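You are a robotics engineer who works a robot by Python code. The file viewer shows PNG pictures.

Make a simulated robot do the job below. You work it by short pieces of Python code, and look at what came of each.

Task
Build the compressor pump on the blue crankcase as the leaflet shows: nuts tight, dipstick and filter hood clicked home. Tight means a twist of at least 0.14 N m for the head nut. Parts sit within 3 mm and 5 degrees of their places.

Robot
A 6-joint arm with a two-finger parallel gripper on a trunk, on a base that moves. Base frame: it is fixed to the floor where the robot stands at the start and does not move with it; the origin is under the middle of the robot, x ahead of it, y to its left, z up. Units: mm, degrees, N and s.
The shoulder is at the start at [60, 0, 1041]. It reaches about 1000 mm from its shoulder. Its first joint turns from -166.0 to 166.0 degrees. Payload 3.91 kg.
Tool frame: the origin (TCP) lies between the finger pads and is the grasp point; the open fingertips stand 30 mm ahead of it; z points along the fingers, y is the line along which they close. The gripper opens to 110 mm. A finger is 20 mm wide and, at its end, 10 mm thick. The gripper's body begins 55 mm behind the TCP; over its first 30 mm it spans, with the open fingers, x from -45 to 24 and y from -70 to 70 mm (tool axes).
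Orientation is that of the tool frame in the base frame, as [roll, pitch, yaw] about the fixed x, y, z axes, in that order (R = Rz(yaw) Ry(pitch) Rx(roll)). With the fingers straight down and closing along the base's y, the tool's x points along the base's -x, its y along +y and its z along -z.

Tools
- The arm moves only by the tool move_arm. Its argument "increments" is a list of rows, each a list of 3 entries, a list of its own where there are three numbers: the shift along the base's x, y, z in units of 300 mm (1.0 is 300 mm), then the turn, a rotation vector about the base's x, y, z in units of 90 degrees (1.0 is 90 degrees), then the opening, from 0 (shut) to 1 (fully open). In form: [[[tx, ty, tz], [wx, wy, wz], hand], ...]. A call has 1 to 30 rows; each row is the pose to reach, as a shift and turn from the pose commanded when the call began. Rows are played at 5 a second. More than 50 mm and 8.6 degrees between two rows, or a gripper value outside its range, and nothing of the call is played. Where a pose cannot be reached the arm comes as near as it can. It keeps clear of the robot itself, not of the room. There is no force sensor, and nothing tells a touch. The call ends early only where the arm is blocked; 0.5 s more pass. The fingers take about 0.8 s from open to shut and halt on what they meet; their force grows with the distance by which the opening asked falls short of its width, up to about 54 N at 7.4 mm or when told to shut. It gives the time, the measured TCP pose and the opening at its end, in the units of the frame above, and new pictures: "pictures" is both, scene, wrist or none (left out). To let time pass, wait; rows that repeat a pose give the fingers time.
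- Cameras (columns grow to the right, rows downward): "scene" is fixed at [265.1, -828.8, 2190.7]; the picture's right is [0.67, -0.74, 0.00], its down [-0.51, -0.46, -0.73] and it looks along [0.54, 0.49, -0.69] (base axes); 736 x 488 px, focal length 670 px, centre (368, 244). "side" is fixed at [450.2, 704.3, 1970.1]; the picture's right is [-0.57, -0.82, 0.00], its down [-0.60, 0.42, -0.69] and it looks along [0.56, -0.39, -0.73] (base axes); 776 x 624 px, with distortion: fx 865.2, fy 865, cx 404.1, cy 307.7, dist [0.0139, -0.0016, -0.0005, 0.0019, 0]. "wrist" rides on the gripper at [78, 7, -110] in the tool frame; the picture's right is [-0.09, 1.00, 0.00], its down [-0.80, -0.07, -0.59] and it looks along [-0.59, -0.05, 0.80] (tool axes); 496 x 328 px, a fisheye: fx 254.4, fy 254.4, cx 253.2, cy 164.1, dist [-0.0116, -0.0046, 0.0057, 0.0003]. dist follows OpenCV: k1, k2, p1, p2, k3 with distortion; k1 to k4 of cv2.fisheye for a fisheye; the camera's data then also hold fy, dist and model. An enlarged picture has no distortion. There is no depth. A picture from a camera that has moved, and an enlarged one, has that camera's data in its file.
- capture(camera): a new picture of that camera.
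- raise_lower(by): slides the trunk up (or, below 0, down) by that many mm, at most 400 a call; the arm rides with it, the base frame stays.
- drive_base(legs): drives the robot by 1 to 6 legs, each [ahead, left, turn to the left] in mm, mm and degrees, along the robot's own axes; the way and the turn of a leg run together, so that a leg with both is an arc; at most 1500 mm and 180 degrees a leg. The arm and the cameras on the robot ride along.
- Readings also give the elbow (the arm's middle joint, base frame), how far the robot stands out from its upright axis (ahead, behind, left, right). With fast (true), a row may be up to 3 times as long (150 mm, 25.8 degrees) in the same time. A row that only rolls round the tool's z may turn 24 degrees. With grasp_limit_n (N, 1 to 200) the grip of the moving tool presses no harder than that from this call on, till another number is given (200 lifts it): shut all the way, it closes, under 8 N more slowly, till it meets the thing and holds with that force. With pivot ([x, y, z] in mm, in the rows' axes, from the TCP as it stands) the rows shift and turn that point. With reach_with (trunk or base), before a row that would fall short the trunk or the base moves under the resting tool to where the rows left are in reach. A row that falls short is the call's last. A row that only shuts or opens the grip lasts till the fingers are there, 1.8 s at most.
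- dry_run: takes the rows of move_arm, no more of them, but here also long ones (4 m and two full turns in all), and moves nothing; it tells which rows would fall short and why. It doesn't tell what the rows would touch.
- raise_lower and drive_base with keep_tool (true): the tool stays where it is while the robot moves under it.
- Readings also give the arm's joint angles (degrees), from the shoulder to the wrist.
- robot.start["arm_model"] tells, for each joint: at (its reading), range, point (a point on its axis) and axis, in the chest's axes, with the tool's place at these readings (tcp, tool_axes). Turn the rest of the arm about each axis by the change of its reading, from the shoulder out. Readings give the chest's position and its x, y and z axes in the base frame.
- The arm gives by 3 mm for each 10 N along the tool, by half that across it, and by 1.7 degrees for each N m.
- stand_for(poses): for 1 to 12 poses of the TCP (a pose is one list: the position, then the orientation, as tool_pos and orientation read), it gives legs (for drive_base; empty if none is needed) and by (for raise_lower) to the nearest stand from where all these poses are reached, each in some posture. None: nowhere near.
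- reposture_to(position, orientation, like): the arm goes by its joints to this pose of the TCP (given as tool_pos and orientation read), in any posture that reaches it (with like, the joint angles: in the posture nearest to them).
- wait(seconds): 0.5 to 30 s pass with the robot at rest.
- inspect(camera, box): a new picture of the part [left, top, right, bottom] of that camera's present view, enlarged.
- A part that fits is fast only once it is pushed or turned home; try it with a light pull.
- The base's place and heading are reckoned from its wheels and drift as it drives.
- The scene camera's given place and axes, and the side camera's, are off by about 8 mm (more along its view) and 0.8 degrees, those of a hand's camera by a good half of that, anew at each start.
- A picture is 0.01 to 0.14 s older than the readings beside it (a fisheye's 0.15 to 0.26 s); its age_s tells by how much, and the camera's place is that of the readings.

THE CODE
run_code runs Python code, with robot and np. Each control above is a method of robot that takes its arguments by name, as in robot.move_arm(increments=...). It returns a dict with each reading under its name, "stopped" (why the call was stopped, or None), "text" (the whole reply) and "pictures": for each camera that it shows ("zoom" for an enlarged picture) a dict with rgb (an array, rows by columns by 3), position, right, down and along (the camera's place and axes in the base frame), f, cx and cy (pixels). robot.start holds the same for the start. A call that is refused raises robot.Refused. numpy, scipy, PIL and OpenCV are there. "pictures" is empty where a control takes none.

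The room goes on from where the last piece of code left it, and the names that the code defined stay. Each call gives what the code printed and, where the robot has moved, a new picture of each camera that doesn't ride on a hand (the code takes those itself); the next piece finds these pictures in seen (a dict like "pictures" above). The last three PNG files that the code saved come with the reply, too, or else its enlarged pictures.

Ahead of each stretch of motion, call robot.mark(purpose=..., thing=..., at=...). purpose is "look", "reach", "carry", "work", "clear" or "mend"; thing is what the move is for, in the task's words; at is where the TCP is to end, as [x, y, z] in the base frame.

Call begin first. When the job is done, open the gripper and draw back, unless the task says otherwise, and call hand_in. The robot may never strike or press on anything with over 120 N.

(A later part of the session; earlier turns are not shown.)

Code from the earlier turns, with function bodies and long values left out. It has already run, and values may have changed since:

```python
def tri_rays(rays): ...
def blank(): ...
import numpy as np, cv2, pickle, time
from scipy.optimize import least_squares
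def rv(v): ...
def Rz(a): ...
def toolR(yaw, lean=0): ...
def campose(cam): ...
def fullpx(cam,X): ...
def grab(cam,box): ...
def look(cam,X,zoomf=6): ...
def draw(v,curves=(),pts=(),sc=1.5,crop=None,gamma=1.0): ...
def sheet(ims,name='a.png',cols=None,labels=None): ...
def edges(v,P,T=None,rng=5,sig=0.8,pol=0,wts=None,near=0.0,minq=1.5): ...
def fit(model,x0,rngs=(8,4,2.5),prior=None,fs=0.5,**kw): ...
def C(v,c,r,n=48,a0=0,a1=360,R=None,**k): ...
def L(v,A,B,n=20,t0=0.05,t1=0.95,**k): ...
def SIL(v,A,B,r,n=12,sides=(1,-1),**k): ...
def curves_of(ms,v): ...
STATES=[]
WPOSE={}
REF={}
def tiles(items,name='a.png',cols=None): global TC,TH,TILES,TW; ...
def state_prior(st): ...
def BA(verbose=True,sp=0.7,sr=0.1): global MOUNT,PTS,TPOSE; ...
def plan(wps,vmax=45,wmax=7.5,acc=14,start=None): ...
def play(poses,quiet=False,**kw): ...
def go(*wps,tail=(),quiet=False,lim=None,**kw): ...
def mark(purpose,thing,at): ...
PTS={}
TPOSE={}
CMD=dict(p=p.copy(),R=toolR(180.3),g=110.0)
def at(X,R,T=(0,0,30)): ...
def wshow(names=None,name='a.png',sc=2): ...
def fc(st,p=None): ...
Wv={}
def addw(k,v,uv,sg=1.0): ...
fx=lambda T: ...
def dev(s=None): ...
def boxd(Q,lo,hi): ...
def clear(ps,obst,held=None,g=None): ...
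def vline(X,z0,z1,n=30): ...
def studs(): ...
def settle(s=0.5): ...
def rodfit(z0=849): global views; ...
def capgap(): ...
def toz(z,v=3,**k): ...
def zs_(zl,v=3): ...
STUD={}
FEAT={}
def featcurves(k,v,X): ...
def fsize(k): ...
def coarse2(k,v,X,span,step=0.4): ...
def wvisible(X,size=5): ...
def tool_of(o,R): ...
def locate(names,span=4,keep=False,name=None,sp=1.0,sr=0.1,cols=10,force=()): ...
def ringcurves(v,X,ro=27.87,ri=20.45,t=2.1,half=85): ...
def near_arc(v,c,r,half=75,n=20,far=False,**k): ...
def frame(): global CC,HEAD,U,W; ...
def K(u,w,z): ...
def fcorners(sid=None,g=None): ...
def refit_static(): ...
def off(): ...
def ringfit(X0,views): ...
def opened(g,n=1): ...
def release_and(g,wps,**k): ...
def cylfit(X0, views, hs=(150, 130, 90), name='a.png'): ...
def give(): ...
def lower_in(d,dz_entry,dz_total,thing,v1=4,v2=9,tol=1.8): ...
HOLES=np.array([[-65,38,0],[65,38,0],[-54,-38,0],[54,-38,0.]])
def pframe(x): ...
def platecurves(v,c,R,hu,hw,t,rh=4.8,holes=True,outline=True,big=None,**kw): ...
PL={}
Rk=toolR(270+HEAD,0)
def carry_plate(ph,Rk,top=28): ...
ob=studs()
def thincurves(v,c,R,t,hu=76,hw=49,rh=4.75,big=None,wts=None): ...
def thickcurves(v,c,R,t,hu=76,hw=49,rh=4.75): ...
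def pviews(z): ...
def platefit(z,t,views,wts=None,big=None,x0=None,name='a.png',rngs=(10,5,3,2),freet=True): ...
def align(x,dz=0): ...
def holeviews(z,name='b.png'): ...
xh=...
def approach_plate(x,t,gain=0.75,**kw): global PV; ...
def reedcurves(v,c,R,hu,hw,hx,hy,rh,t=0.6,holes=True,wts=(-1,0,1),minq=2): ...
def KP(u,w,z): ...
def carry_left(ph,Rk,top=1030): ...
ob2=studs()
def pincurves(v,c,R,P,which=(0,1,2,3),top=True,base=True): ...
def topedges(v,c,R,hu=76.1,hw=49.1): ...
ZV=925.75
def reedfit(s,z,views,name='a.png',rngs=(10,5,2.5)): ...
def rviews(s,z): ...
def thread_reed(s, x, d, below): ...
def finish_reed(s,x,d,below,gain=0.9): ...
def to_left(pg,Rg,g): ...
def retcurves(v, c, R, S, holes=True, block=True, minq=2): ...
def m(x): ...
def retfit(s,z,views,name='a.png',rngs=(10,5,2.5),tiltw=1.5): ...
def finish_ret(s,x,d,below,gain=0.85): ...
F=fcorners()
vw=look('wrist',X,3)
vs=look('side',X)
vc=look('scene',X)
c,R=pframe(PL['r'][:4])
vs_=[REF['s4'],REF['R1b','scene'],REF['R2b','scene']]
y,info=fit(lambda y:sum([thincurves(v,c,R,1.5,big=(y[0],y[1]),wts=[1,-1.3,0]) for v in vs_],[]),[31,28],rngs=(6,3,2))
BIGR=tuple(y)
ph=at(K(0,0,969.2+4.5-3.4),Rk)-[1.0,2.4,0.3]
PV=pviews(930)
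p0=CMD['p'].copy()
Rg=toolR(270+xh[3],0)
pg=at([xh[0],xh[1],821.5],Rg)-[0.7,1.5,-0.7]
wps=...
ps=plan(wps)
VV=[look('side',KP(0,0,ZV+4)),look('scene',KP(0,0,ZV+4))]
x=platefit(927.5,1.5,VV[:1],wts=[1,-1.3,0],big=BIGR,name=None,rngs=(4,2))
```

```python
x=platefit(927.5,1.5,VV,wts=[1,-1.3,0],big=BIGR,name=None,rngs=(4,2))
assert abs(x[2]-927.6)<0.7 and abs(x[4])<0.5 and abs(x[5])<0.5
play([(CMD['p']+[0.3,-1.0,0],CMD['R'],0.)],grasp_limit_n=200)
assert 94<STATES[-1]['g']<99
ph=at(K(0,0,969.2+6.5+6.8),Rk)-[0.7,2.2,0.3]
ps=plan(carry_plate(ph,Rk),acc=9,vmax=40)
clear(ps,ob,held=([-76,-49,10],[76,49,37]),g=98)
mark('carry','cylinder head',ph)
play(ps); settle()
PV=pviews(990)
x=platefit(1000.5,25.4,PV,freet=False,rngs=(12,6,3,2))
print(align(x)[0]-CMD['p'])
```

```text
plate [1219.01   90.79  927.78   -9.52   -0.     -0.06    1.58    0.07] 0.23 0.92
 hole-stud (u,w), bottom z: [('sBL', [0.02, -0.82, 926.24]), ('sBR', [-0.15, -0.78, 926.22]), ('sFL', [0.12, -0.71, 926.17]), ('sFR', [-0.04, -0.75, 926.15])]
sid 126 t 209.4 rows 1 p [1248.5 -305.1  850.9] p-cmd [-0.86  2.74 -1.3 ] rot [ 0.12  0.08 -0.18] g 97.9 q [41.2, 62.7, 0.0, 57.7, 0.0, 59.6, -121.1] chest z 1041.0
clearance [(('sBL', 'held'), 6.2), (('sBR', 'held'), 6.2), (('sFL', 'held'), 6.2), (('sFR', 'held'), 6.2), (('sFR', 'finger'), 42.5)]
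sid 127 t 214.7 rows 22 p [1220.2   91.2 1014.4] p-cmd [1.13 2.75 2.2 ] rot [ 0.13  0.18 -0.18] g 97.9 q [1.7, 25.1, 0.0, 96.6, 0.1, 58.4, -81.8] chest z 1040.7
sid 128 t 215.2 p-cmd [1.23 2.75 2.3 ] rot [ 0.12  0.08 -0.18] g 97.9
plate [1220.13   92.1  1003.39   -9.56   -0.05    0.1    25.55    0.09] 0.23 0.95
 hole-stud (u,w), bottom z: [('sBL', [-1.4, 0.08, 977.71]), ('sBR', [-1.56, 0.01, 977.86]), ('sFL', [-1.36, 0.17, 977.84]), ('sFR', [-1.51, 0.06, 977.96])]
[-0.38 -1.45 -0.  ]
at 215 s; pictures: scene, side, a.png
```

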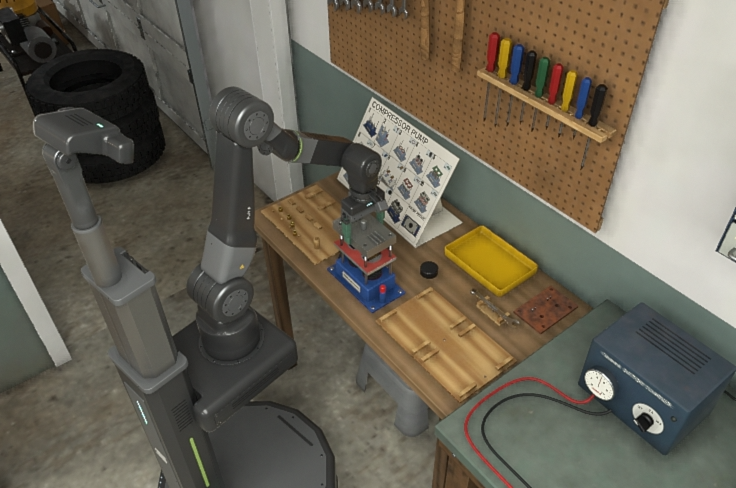

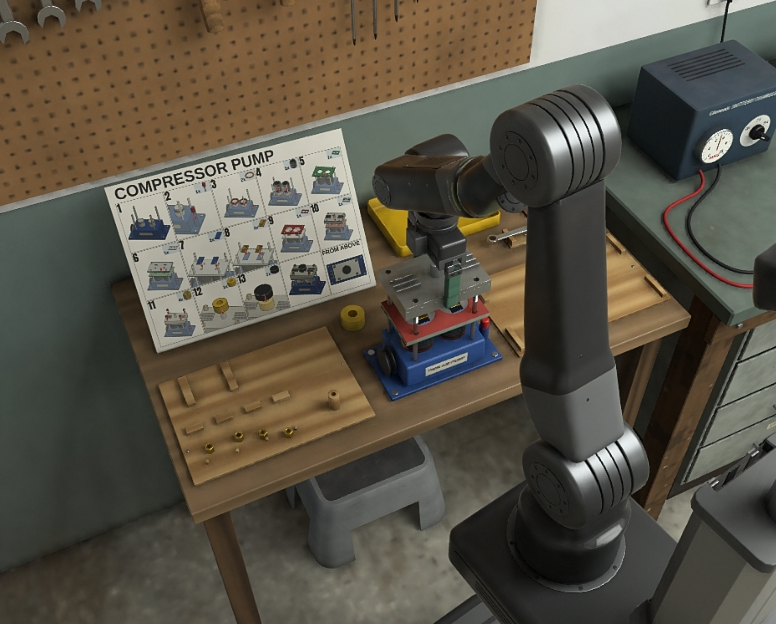

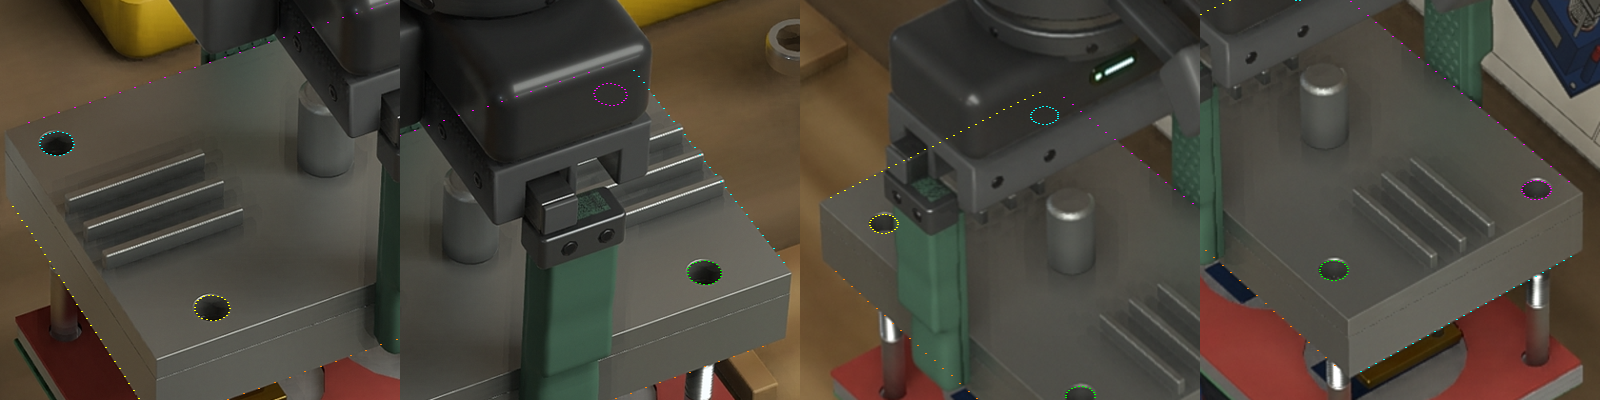

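```python
p,Rn=align(x,971.3-(x[2]-26)); p[:2]=CMD['p'][:2]+0.6*(p[:2]-CMD['p'][:2])
go(dict(p=p,R=Rn,v=3)); settle()
PV=pviews(990); x=platefit(997.3,25.5,PV,name=None,freet=False); d=(align(x)[0]-CMD['p'])[:2]; print(d)
if np.linalg.norm(d)<1.3:
    zb=x[2]-26
    ok=lower_in(d*0.7,zb-969.2+6,zb-927.7+1.0,'cylinder head',v1=3,v2=8,tol=2.5); settle()
    PV=pviews(950)
    x=platefit(953.7,25.5,PV,freet=False)
else: blank()
```

```text
sid 129 t 216.1 rows 3 p [1218.9   89.2 1007.5] p-cmd [0.06 1.62 1.4 ] rot [ 0.07  0.18 -0.23] g 97.9 q [2.0, 25.7, 0.0, 97.1, 0.1, 57.2, -82.0] chest z 1040.7
sid 130 t 216.6 p-cmd [-0.14  1.62  1.5 ] rot [ 0.07  0.18 -0.23] g 97.9
plate [1219.47   90.47  996.25   -9.55   -0.04    0.08   25.51    0.12] 0.24 0.92
 hole-stud (u,w), bottom z: [('sBL', [0.31, -0.31, 970.63]), ('sBR', [0.14, -0.35, 970.76]), ('sFL', [0.36, -0.21, 970.74]), ('sFR', [0.21, -0.31, 970.84])]
[0.28 0.18]
sid 131 t 217.7 rows 3 p [1219.    90.4  999.4] p-cmd [-0.04  2.69  0.35] rot [ 0.07  0.18 -0.23] g 97.9 q [2.0, 26.4, 0.0, 97.6, 0.1, 56.0, -82.1] chest z 1040.7
sid 132 t 219.1 rows 6 p [1217.8   88.8  963.7] p-cmd [-1.24  1.09  1.15] rot [ 0.05  0.08 -0.23] g 97.9 q [2.0, 30.0, 0.0, 99.7, 0.1, 50.3, -82.0] chest z 1040.8
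give -0.3537581056956469
sid 133 t 219.6 p-cmd [-1.14  1.09  1.15] rot [ 0.07  0.18 -0.23] g 97.9
plate [1218.87   90.06  955.7    -9.63   -0.49    0.1    31.31   -1.3 ] 0.39 0.81
 hole-stud (u,w), bottom z: [('sBL', [1.12, -0.72, 923.82]), ('sBR', [0.95, -0.94, 924.95]), ('sFL', [1.07, -0.64, 923.94]), ('sFR', [0.91, -0.88, 924.88])]
at 220 s; pictures: scene, side, a.png
```

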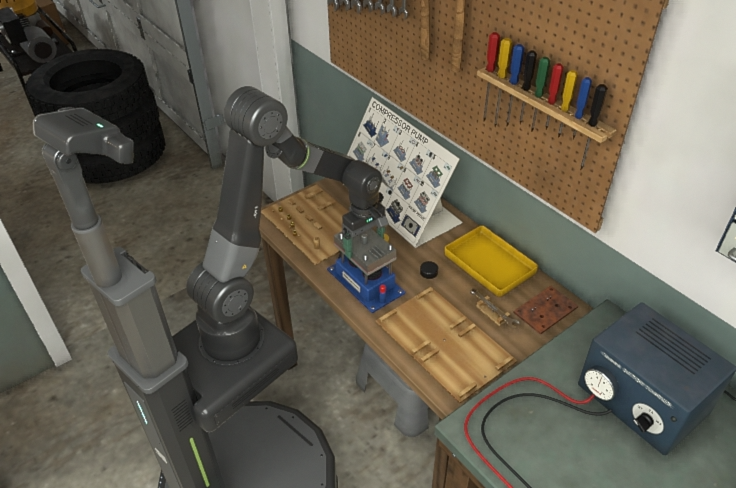

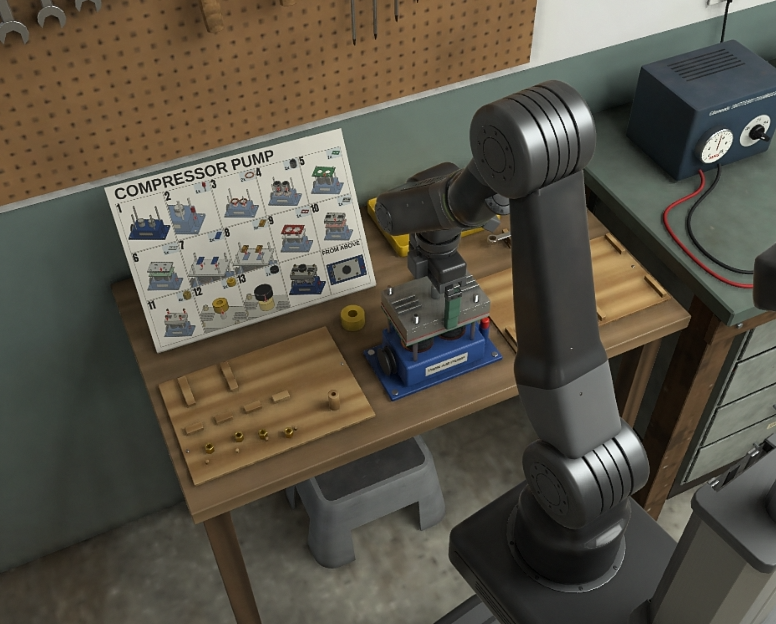

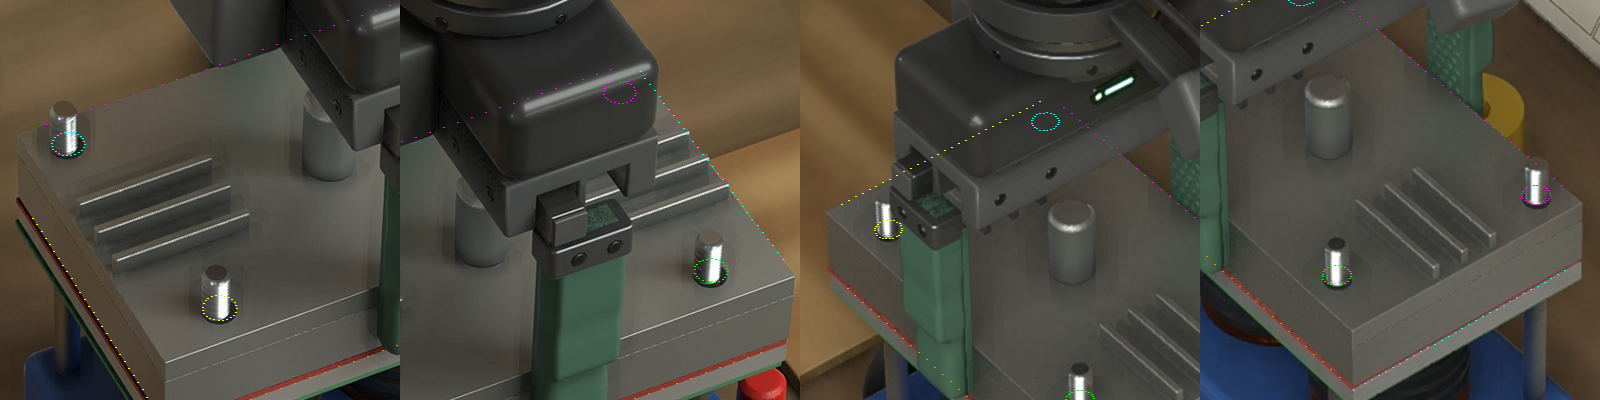

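```python
lib13=r'''
def nutcurves(v,c,yaw,af,h,rh=4.3,R0=np.eye(3),minq=2,hole=True,top=True):
    # c: centre of the top face; yaw: heading of a flat's normal
    R=R0@Rz(yaw); rc=af/np.sqrt(3); n=R[:,2]; cam=v.pose()[0]; o=[]
    Q=[c+R@[rc*np.cos(np.radians(30+60*i)),rc*np.sin(np.radians(30+60*i)),0] for i in range(6)]
    near=[(cam-Q[i])@np.cross(Q[(i+1)%6]-Q[i],n)>0 for i in range(6)]
    for i in range(6):
        A,B=Q[i],Q[(i+1)%6]
        if near[i]: o.append(L(v,A-n*h,B-n*h,6,0.15,0.85,minq=minq))
        else: o.append(L(v,A,B,6,0.15,0.85,minq=minq))
        if near[i]!=near[i-1]: o.append(L(v,A,A-n*h,8,0.15,0.85,minq=minq))
    if hole: o.append(C(v,c,rh,20,R=R,minq=minq))
    return o
'''
open('lib.py','a').write(lib13); exec(lib13)
NUT={};items=[]
vn=[look('side',PTS['nut2']),look('scene',PTS['nut2']+[-10,-20,0])]
for k in ('nut1','nut2','nut3','nut4'):
    X=PTS[k]; vs_=[look('side',X),REF['c2'],Wv['n12'] if k=='nut1' else Wv['n34']][:2]; best=None
    for y0 in (0,15,30,45):
        def m(x):
            o=[]
            for v in vs_:
                cs=nutcurves(v,np.array(x[:3]),x[3],x[4],x[5],x[6]); o+=cs
            return o
        try: x,info=fit(m,[*X,y0,13,11.7,4.3],rngs=(3,2))
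        except Exception as e: continue
        sc=np.mean(np.concatenate([o[3]*o[2] for o in info['ob']]))*info['inl']
        if best is None or sc>best[0]: best=(sc,x,info)
    _,x,info=best; NUT[k]=x; print(k,x,X,round(info['med'],2),round(info['inl'],2))
    ms=m(x); items+=[(vs_[0],X-[0,0,6],55,4,dict(curves=curves_of(ms,vs_[0]),gamma=0.8))]
c,R=pframe(xh[:4])
items+=[(REF['H2b','scene'],c+R@[50,0,0],55,4,dict(gamma=0.7)),(REF['H1b','scene'],c+R@[-10,0,8],55,4,dict(gamma=0.7)),(PV[0],K(-50,0,955),110,2,dict(gamma=0.7)),(PV[3],K(50,0,955),73,3,dict(gamma=0.7))]
tiles(items,'a.png',4)
for k,s,cc in (('peg1',(455,740),(230,273)),('peg2',(666,660),(295,335)),('peg3',(874,580),(362,399)),('peg4',(1075,504),(430,463))):
    print(k,tri_rays([REF['s2'].ray(s,1.5),REF['c2'].ray(cc,1.5)])[0])
```

```text
nut1 [1264.29  502.81  816.69   13.36   12.91   11.72    4.2 ] [1264.28  502.52  816.68] 0.12 0.94
nut2 [1256.97  454.04  816.31   -3.62   12.72   11.99    4.26] [1256.57  453.93  816.6 ] 0.62 0.72
nut3 [1239.11  419.61  816.76   21.19   12.62   11.98    4.23] [1239.04  419.32  816.62] 0.27 0.8
nut4 [1216.98  384.32  816.85   28.75   12.73   12.54    4.32] [1217.5   384.24  816.65] 0.45 0.75
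peg1 [1245.41  517.06  809.87]
peg2 [1237.3   467.79  809.53]
peg3 [1229.04  418.09  809.53]
peg4 [1220.83  369.2   809.66]
at 220 s; pictures: a.png
```

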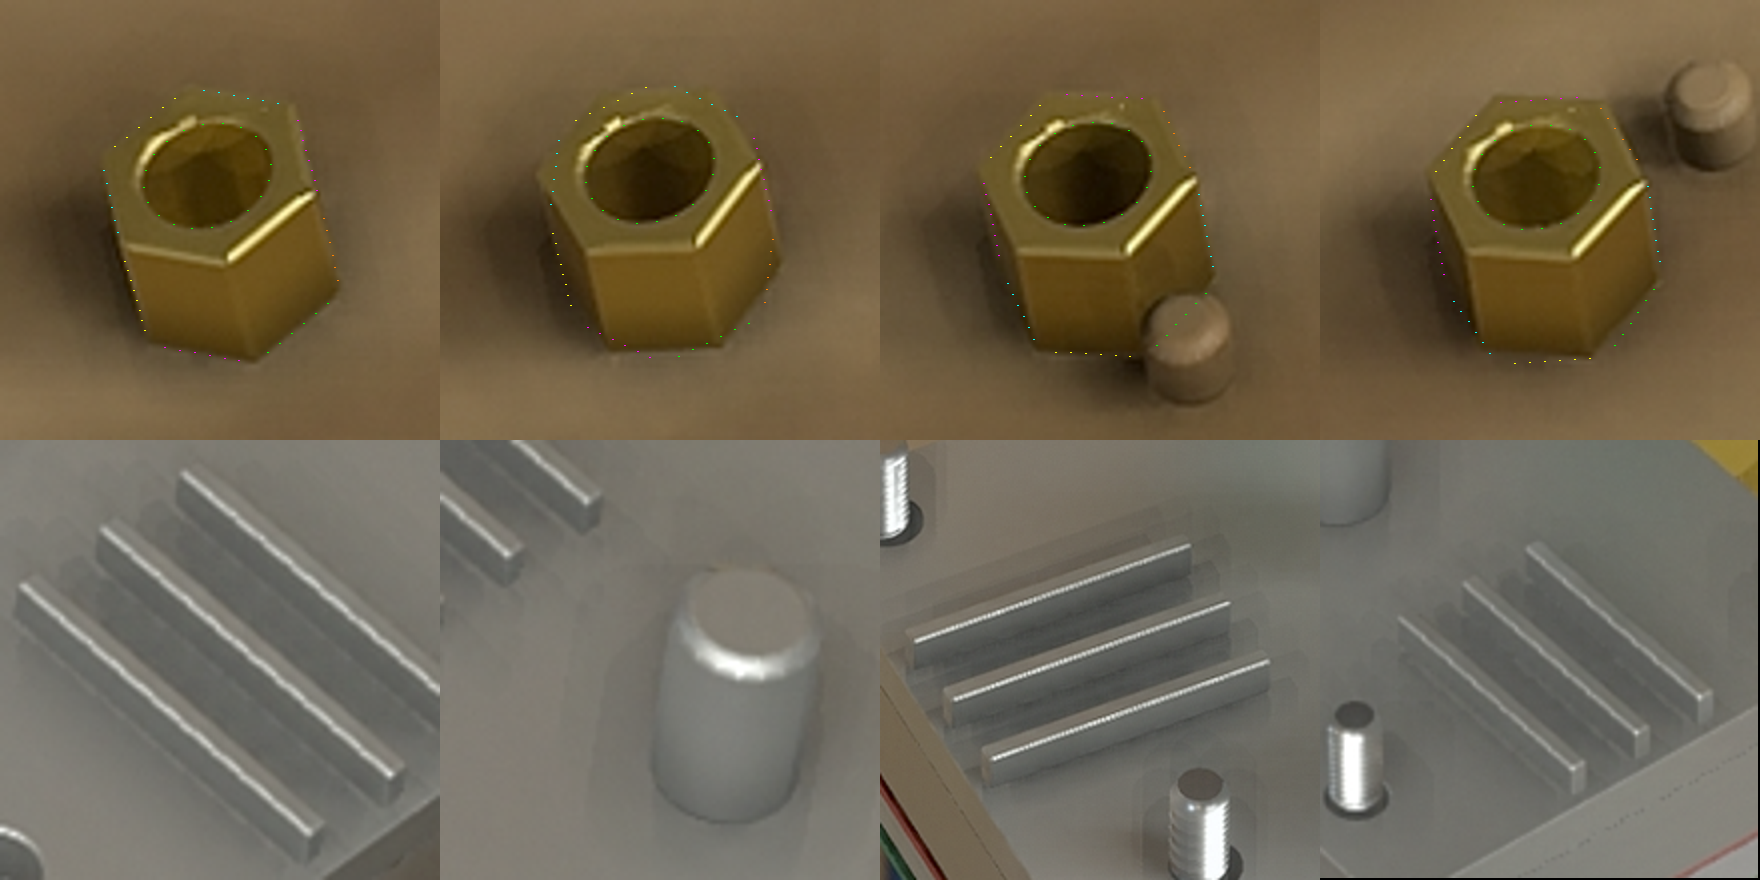

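```python
for k in ('nut2','nut3','nut4'):
    X=PTS[k]; vs_=[look('side',X),REF['c2']]
    m=lambda x:sum([nutcurves(v,np.array(x[:3]),x[3],12.9,11.8,4.22) for v in vs_],[])
    x,info=fit(m,[*X,24],rngs=(2.5,1.5)); NUT[k]=np.r_[x,12.9,11.8,4.22]; print(k,x,round(info['med'],2),round(info['inl'],2))
for k in NUT:
    PTS[k]=np.array([NUT[k][0],NUT[k][1],816.7]); FEAT[k]=((lambda k:(lambda v,X:nutcurves(v,X,NUT[k][3],12.9,11.8,4.22)))(k),9)
p0=CMD['p'].copy()
mark('clear','cylinder head',p0+[0,0,70])
play(opened(110),quiet=True)
x=NUT['nut4']; Rg=toolR(270+x[3],0)
pg=at([x[0],x[1],809.3],Rg)-[1.0,2.8,0]
wps=[dict(p=[p0[0],p0[1],1045],r=22,v=30),dict(p=[p0[0]+5,p0[1]+140,1048],g=70,r=60),dict(p=pg+[0,-5,130],R=Rg,g=24,r=80),dict(p=pg+[0,0,25],r=10),dict(p=pg,v=10)]
ps=plan(wps); ob2['post']=(vline(CC,950,980),8); ob2['holder']=(vline([1223.9,292.3],805,839),9); clear(ps,ob2)
mark('reach','head nut',pg)
play(ps); settle()
locate(['nut4','nut3','nut2','nail2'],force=['nut4'],name='b.png')
print('tips',fcorners().mean(0),NUT['nut4'])
X=PTS['nut4']; F=fcorners()
vw=look('wrist',X,4); vs=look('side',X); vc=look('scene',X)
tiles([(v,X,h,220/h,dict(pts=[F],gamma=0.75,curves=[m[1] for m in featcurves('nut4',v,X)])) for v,h in ((vw,150),(vs,80),(vc,60))],'a.png')
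```

```text
nut2 [1256.71  454.12  816.73   27.97] 0.23 0.91
Traceback (most recent call last):
  File "code86", line 5, in <module>
    x,info=fit(m,[*X,24],rngs=(2.5,1.5)); NUT[k]=np.r_[x,12.9,11.8,4.22]; print(k,x,round(info['med'],2),round(info['inl'],2))
           ~~~^^^^^^^^^^^^^^^^^^^^^^^^^^
ValueError: operands could not be broadcast together with shapes (6,2) (8,2)
at 220 s; pictures: 563_zoom.png, 564_zoom.png
```

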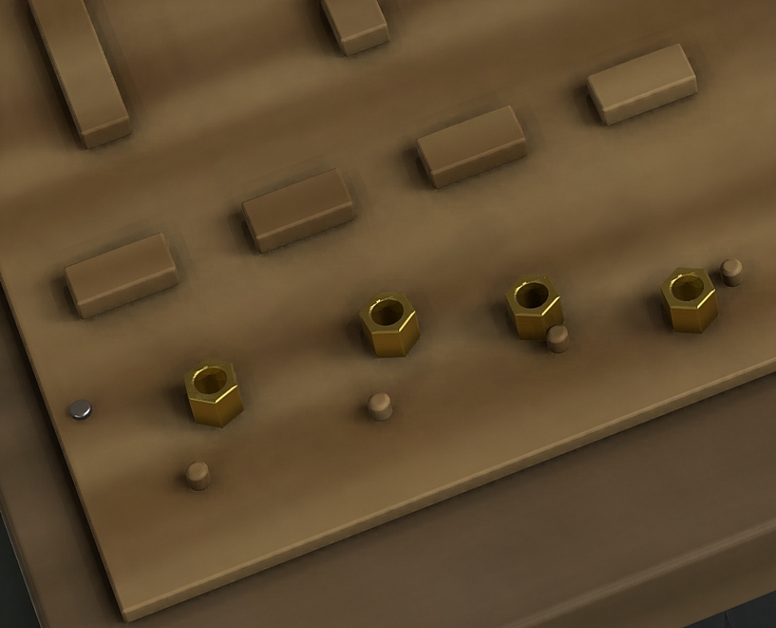

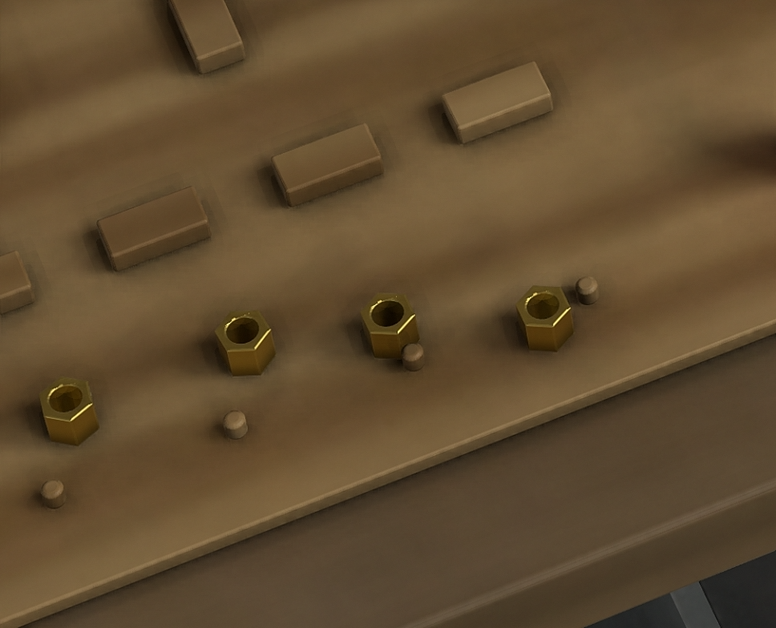

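```python
lib13=r'''
def nutcurves(v,c,yaw,af=12.9,h=11.8,rh=4.22,R0=np.eye(3),minq=2,hole=True,vis=None):
    R=R0@Rz(yaw); rc=af/np.sqrt(3); n=R[:,2]; cam=v.pose()[0]; o=[]
    Q=[c+R@[rc*np.cos(np.radians(30+60*i)),rc*np.sin(np.radians(30+60*i)),0] for i in range(6)]
    c0,y0=vis if vis is not None else (c,yaw)
    near=[(cam-c0)@(Rz(y0+60+60*i)[:,0])>af/2 for i in range(6)]
    for i in range(6):
        A,B=Q[i],Q[(i+1)%6]
        if near[i]: o.append(L(v,A-n*h,B-n*h,6,0.15,0.85,minq=minq))
        else: o.append(L(v,A,B,6,0.15,0.85,minq=minq))
        if near[i]!=near[i-1]: o.append(L(v,A,A-n*h,8,0.15,0.85,minq=minq))
    if hole: o.append(C(v,c,rh,20,R=R,minq=minq))
    return o
'''
open('lib.py','a').write(lib13); exec(lib13)
for k in ('nut3','nut4'):
    X=PTS[k]; vs_=[look('side',X),REF['c2']]
    m=lambda x:sum([nutcurves(v,np.array(x[:3]),x[3],vis=(X,22)) for v in vs_],[])
    x,info=fit(m,[*X,22],rngs=(2.5,1.5)); NUT[k]=np.r_[x,12.9,11.8,4.22]; print(k,x,round(info['med'],2),round(info['inl'],2))
for k in NUT:
    PTS[k]=np.array([NUT[k][0],NUT[k][1],816.7]); FEAT[k]=((lambda k:(lambda v,X:nutcurves(v,X,NUT[k][3],vis=(PTS[k],NUT[k][3]))))(k),9)
assert abs(NUT['nut4'][3]-22)<6
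p0=CMD['p'].copy()
mark('clear','cylinder head',p0+[0,0,70])
play(opened(110),quiet=True)
x=NUT['nut4']; Rg=toolR(270+x[3],0)
pg=at([x[0],x[1],809.3],Rg)-[1.0,2.8,0]
wps=[dict(p=[p0[0],p0[1],1045],r=22,v=30),dict(p=[p0[0]+5,p0[1]+140,1048],g=70,r=60),dict(p=pg+[0,-5,130],R=Rg,g=24,r=80),dict(p=pg+[0,0,25],r=10),dict(p=pg,v=10)]
ps=plan(wps); ob2['post']=(vline(CC,950,980),8); ob2['holder']=(vline([1223.9,292.3],805,839),9); clear(ps,ob2)
mark('reach','head nut',pg)
play(ps); settle()
locate(['nut4','nut3','nut2','nail2'],force=['nut4'],name='b.png')
print('tips',fcorners().mean(0),NUT['nut4'])
X=PTS['nut4']; F=fcorners()
vw=look('wrist',X,4); vs=look('side',X); vc=look('scene',X)
tiles([(v,X,h,220/h,dict(pts=[F],gamma=0.75,curves=[m[1] for m in featcurves('nut4',v,X)])) for v,h in ((vw,150),(vs,80),(vc,60))],'a.png')
```

```text
nut3 [1239.21  419.66  816.63   19.58] 0.27 0.9
nut4 [1217.08  384.27  816.84   21.16] 0.26 0.9
clearance [(('post', 'body'), 38.3), (('sFR', 'finger'), 40.4), (('sFL', 'finger'), 46.2), (('post', 'finger'), 46.8), (('sBL', 'finger'), 47.5)]
sid 135 t 225.6 rows 18 p [1214.5  383.   839.4] p-cmd [-1.58  1.53  0.1 ] rot [0.02 0.22 0.14] g 24.0 q [-35.4, 48.2, 0.0, 95.3, 0.1, 36.5, -75.5] chest z 1041.1
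sid 136 t 226.1 p-cmd [-1.48  1.73  0.3 ] rot [0.02 0.22 0.14] g 24.0
locate {'nut4': 0.2} vs reading [ 1.2   0.6   0.19  0.04 -0.06 -0.  ] sd [0.19 0.51 0.91]
state 136 true-cmd [0.49 2.33 0.03] rot [-0.02  0.21  0.13]
tips [1216.46  383.78  809.33] [1217.08  384.27  816.84   21.16   12.9    11.8     4.22]
at 226 s; pictures: scene, side, b.png, a.png
```

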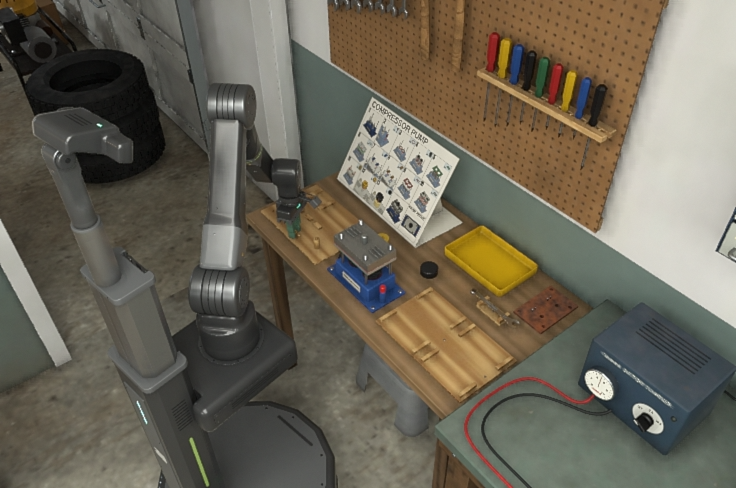

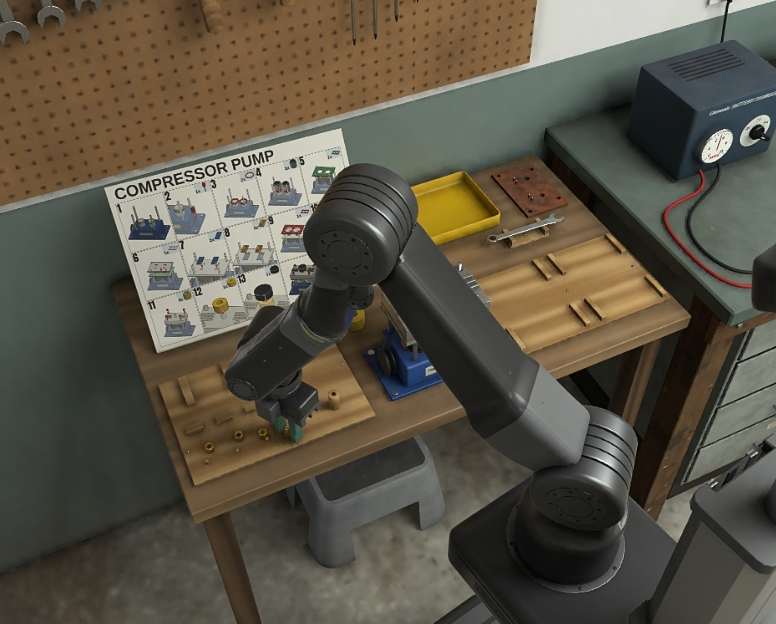

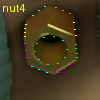

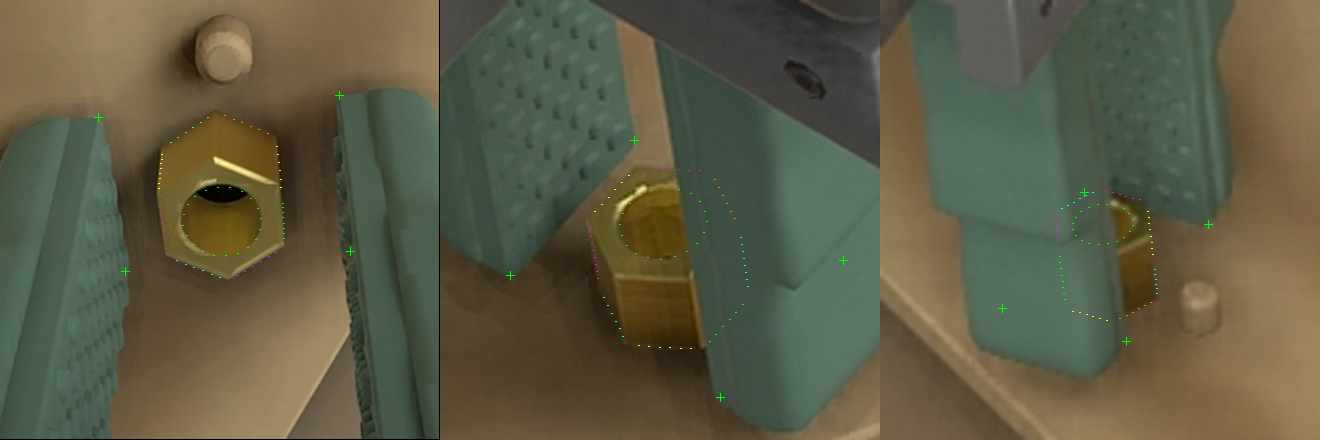

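```python
HV=look('scene',K(0,0,950),5)
play(opened(0),grasp_limit_n=40)
assert 10<STATES[-1]['g']<14.5
SH=np.array([803.0,166.0])
def J1(X): return -np.degrees(np.arctan2(X[1]-SH[1],X[0]-SH[0]))
def yaw_for(X,j7): return 180.3-J1(X)-j7
S='sFL'; X=PTS[S]; Rn=toolR(yaw_for(X,-150))
ph=at([X[0],X[1],969.2+4+4.4],Rn)-[0.8,2.2,0.5]
def carry_nut(ph,Rn,top=1050):
    p0=CMD['p'].copy()
    return [dict(p=p0+[0,0,12],v=10,r=5),dict(p=[p0[0]-5,p0[1]-25,top+5],r=100,v=45),dict(p=[ph[0],ph[1],top],R=Rn,r=25),dict(p=ph+[0,0,12],v=22,r=4),dict(p=ph,v=8)]
ps=plan(carry_nut(ph,Rn)); clear(ps,ob2,held=([-7,-7,22],[7,7,34.5]),g=13)
mark('carry','head nut',ph)
play(ps); settle()
Xn=X+[0,0,10]
vw=look('wrist',Xn,4); vs=look('side',Xn); vc=look('scene',Xn)
wshow(list(STUD),'b.png')
tiles([(v,Xn,h,220/h,dict(gamma=0.75)) for v,h in ((vw,150),(vs,80),(vc,60))]+[(HV,K(0,0,950),220,1,dict(gamma=0.8))],'a.png')
```

```text
sid 137 t 227.4 rows 1 p [1214.6  384.3  840.1] p-cmd [-1.48  2.83  0.8 ] rot [0.02 0.22 0.14] g 12.3 q [-35.4, 48.2, 0.0, 95.3, 0.0, 36.7, -75.5] chest z 1041.1
clearance [(('sFL', 'held'), 3.6), (('sFL', 'finger'), 8.8), (('post', 'finger'), 40.3), (('post', 'held'), 47.0), (('sBL', 'finger'), 58.2)]
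sid 138 t 230.9 rows 16 p [1190.4  150.4 1006.9] p-cmd [ 0.01  2.27 -0.2 ] rot [-0.22  0.02 -0.19] g 12.2 q [-7.0, 22.0, 0.0, 102.7, -0.3, 55.3, -140.3] chest z 1041.7
sid 139 t 231.4 p-cmd [-0.29  2.27  0.2 ] rot [-0.22  0.02 -0.19] g 12.2
at 231 s; pictures: scene, side, b.png, a.png
```

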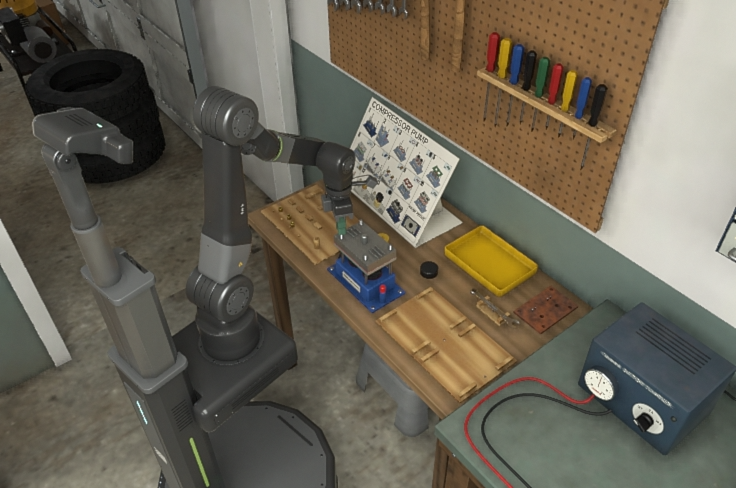

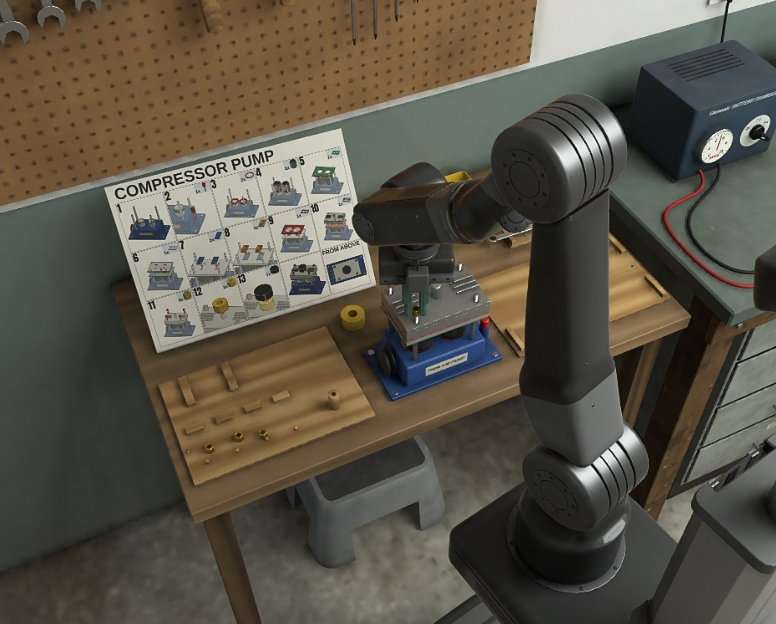

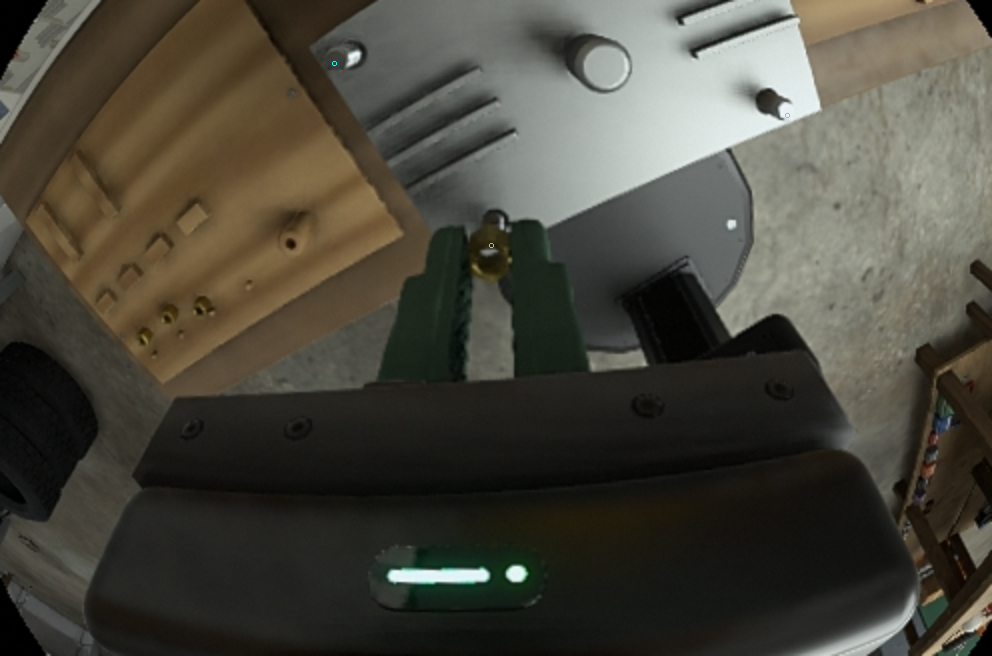

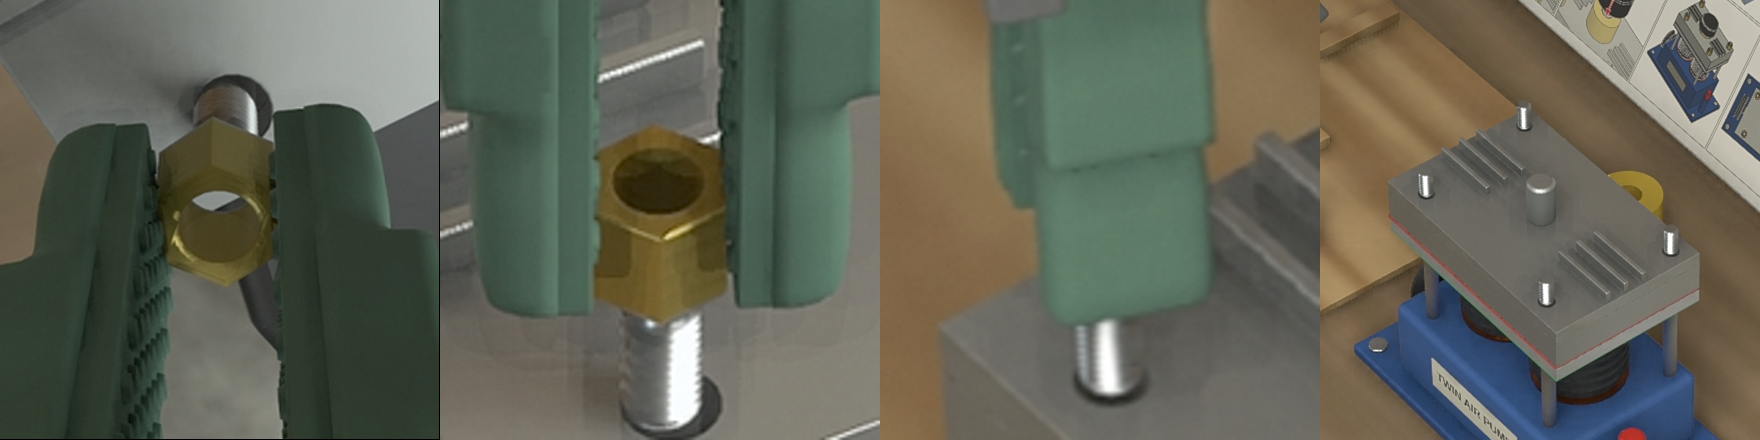

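```python
HVs=[HV,look('scene',K(20,0,955)),look('side',K(30,0,955))]
def postcurves(v,B,r,h,ch,base=True):
    o=SIL(v,B+[0,0,2],B+[0,0,h-ch-1],r,10)+[near_arc(v,B+[0,0,h],r-ch,60,12,far=True)]
    if base: o.append(near_arc(v,B,r,60,12))
    return o
def m(x):
    c,R=pframe(x[:4]); o=[]
    for v in HVs:
        o+=topedges(v,c,R,76.1,49.1)+postcurves(v,c,x[4],x[5],1.7)
        for h in HOLES: o.append(near_arc(v,c+R@h,4.75,60,10))
        Q=[c+R@np.array([a*76.1,b*49.1,0]) for a,b in ((-1,-1),(1,-1),(1,1),(-1,1))]
        for q in Q:
            if (v.pose()[0]-q)@(q-c)>-3e4 and (v.pose()[0]-q)@(q-c)<6e4: o.append(L(v,q-[0,0,2],q-[0,0,22],10))
    return o
HP,info=fit(m,[1219.0,90.2,953.3,HEAD,8,24],rngs=(6,3,2)); print(HP,info['med'],info['inl'])
ms=m(HP); tiles([(v,K(20,0,955),h,300/h,dict(curves=curves_of(ms,v),gamma=0.8)) for v,h in zip(HVs[1:],(190,250))],'a.png')
```

```text
[1219.22   89.97  953.61   -9.56    7.88   26.29] 0.18802784652212146 0.9261213720316622
at 231 s; pictures: a.png
```

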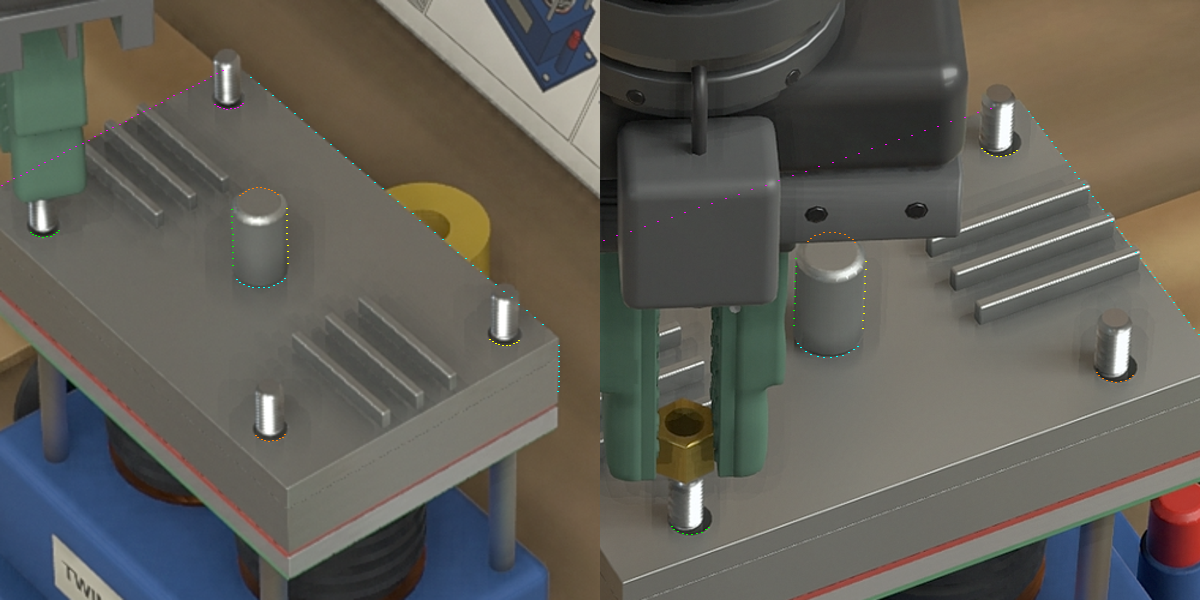

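```python
lib14=r'''
def wmask(P,nut=True):
    q=fullpx('wrist',P); st=STATES[-1]; o,R=campose('wrist'); p,Rt=tool_of(o,R)
    ok=(q[:,0]>10)&(q[:,0]<486)&(q[:,1]>3)&(q[:,1]<192-(q[:,0]-85)*0.066)
    for s in (1,-1):
        B=np.array([[x,s*(st['g']/2+y),z] for x in (-11,11) for y in ((-8 if nut else -1),16) for z in (36 if nut else 31,0,-40)])
        hull=cv2.convexHull(fullpx('wrist',p+B@Rt.T).astype(np.float32))
        ok&=np.array([cv2.pointPolygonTest(hull,(float(a),float(b)),False)<0 for a,b in q])
    return ok
def headmodel(v,post=True):
    c,R=pframe(HP[:4]); Q=[c+R@np.array([a*76.1,b*49.1,0]) for a,b in ((-1,-1),(1,-1),(1,1),(-1,1))]; cam=v.pose()[0]; o=[]
    for i in range(4):
        A,B=Q[i],Q[(i+1)%4]
        if (cam-A)@np.cross(B-A,R[:,2])<=-3*np.linalg.norm(B-A): o.append(L(v,A,B,60,0.02,0.98))
    if post:
        o+=SIL(v,c+[0,0,2],c+[0,0,23],7.92,10)+[near_arc(v,c+[0,0,24.2],7.92,70,16,far=True)]
    for k in STUD:
        X=PTS[k]; o+=SIL(v,X-[0,0,12],X-[0,0,2],3.85,6)+[near_arc(v,X-[0,0,0.9],3.85,60,8,far=True)]
    return o
def wscene(extra=None,nut=True,post=True):
    """wide wrist views and the visible bits of the head in them"""
    sid=len(STATES)-1; WPOSE.pop(sid,None); campose('wrist'); p0,R0=state_prior(STATES[-1]); WPOSE[sid]=(p0+R0@MOUNT[0],R0@MOUNT[1])
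    vs=[grab('wrist',b) for b in ([100,0,260,160],[235,0,395,160],[165,60,325,220])]
    ms=[]
    for v in vs:
        for m in headmodel(v,post):
            uv=v.proj(m[1]); k=wmask(m[1],nut)&(uv.min(1)>14)&(uv.max(1)<482)
            if k.sum()>=3: ms.append((v,m[1][k],m[2][k],m[3]))
    return vs,ms,p0,R0
def setpose(p,R):
    sid=len(STATES)-1; TPOSE[sid]=(p,R); WPOSE[sid]=(p+R@MOUNT[0],R@MOUNT[1])
def hlocate(nut=True,name=None,post=True):
    vs,ms,p0,R0=wscene(nut=nut,post=post)
    class M:  # model whose view pose follows the parameters
        pass
    y=np.zeros(6)
    for rg in (12,6,3,2):
        setpose(p0+y[:3],rv(y[3:]*1e-3)@R0)
        ob=[edges(m[0],m[1],m[2],rng=rg,**m[3]) for m in ms]
        def res(y):
            setpose(p0+y[:3],rv(y[3:]*1e-3)@R0)
            return np.concatenate([(((m[0].proj(m[1])-E)*nn).sum(1))[ok] for m,(E,nn,ok,b) in zip(ms,ob)]+[y[:3]/1.0*0.7,y[3:]/1.75*1.5])
        s=least_squares(res,y,loss='cauchy',f_scale=max(0.5,rg/5)); y=s.x
    r=res(y); print('hlocate',y,'n',len(r),'med',np.median(np.abs(r)).round(2),'inl',(np.abs(r)<1).mean().round(2)); dev()
    if name: sheet([draw(v,curves=curves_of(ms,v),sc=1,gamma=0.8) for v in vs],name)
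    return TPOSE[len(STATES)-1]
def heldnut(S,zt=22.6,name='a.png',views=None):
    p,R=TPOSE[len(STATES)-1]; c0=p+R@[0,0,zt]; yaw=np.degrees(np.arctan2(R[1,1],R[0,1]))
    views=views or [look('wrist',c0-[0,0,4],5),look('side',c0-[0,0,5])]
    def m(x):
        o=[]
        for v in views:
            for q in nutcurves(v,np.array(x[:3]),yaw,vis=(c0,yaw)):
                T=(q[1]-np.array(x[:3]))@R
                if len(q[1])==20 or np.abs(T[:,1]).mean()<5.5: o.append(q)
        return o
    x,info=fit(m,c0,rngs=(9,5,2.5)); d=x-[0,0,11.8]-PTS[S]
    print('nut',x,'in tool',R.T@(x-p),round(info['med'],2),round(info['inl'],2),'foot - stud tip',d)
    ms=m(x)
    if name: tiles([(v,c0-[0,0,9],h,200/h,dict(curves=curves_of(ms,v),gamma=0.75)) for v,h in zip(views,(150,70,50))],name)
    return x,d
'''
open('lib.py','a').write(lib14); exec(lib14)
hlocate(name='b.png')
x,d=heldnut('sFL')
```

```text
hlocate [ 0.5   0.71  0.71 -0.27  0.04 -1.63] n 202 med 0.24 inl 0.96
state 139 true-cmd [1.25 2.73 0.2 ] rot [-0.22 -0.02 -0.18]
nut [1191.71  150.64  984.6 ] in tool [ 0.13  0.07 22.7 ] 0.39 0.68 foot - stud tip [0.53 0.31 3.6 ]
at 231 s; pictures: b.png, a.png
```

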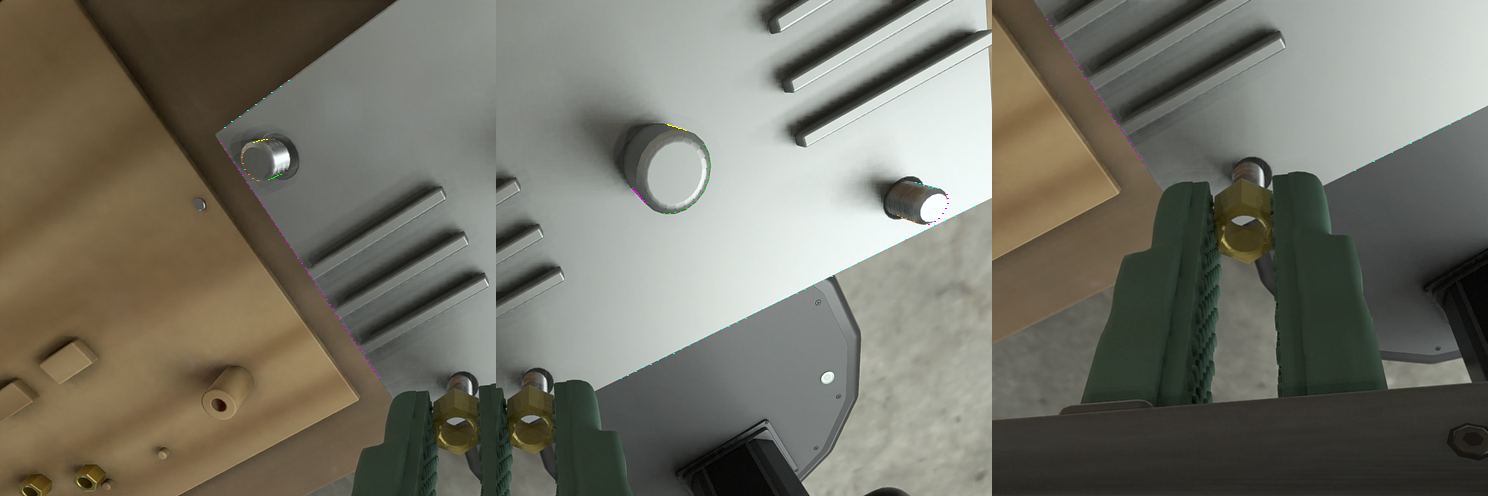

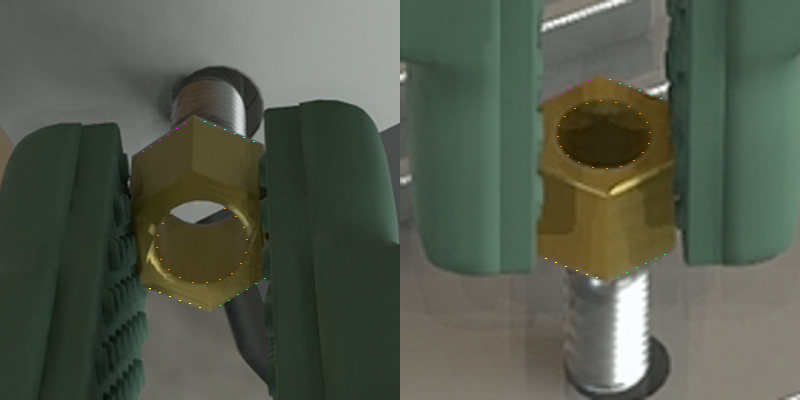

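```python
mark('carry','head nut',CMD['p']+[-0.5,-0.4,-6.3])
go(dict(p=CMD['p']+[-0.5,-0.4,-2],v=2.5,r=1),dict(p=CMD['p']+[-0.5,-0.4,-6.3],v=2.5)); settle()
hlocate(); x,d=heldnut('sFL')
```

```text
sid 140 t 232.4 rows 3 p [1190.2  150.3 1002.8] p-cmd [0.31 2.57 2.  ] rot [-0.22  0.02 -0.19] g 12.2 q [-6.9, 22.5, 0.0, 103.3, -0.3, 54.2, -140.4] chest z 1041.7
sid 141 t 232.9 p-cmd [0.31 2.57 2.3 ] rot [-0.22  0.02 -0.19] g 12.2
hlocate [ 0.06 -0.39 -0.54 -1.97  1.82 -0.39] n 203 med 0.22 inl 0.94
state 141 true-cmd [1.3  2.34 0.29] rot [-0.33  0.13 -0.14]
nut [1191.22  149.68  978.4 ] in tool [ 0.21  0.17 22.69] 0.47 0.79 foot - stud tip [ 0.03 -0.64 -2.6 ]
at 233 s; pictures: scene, side, a.png
```

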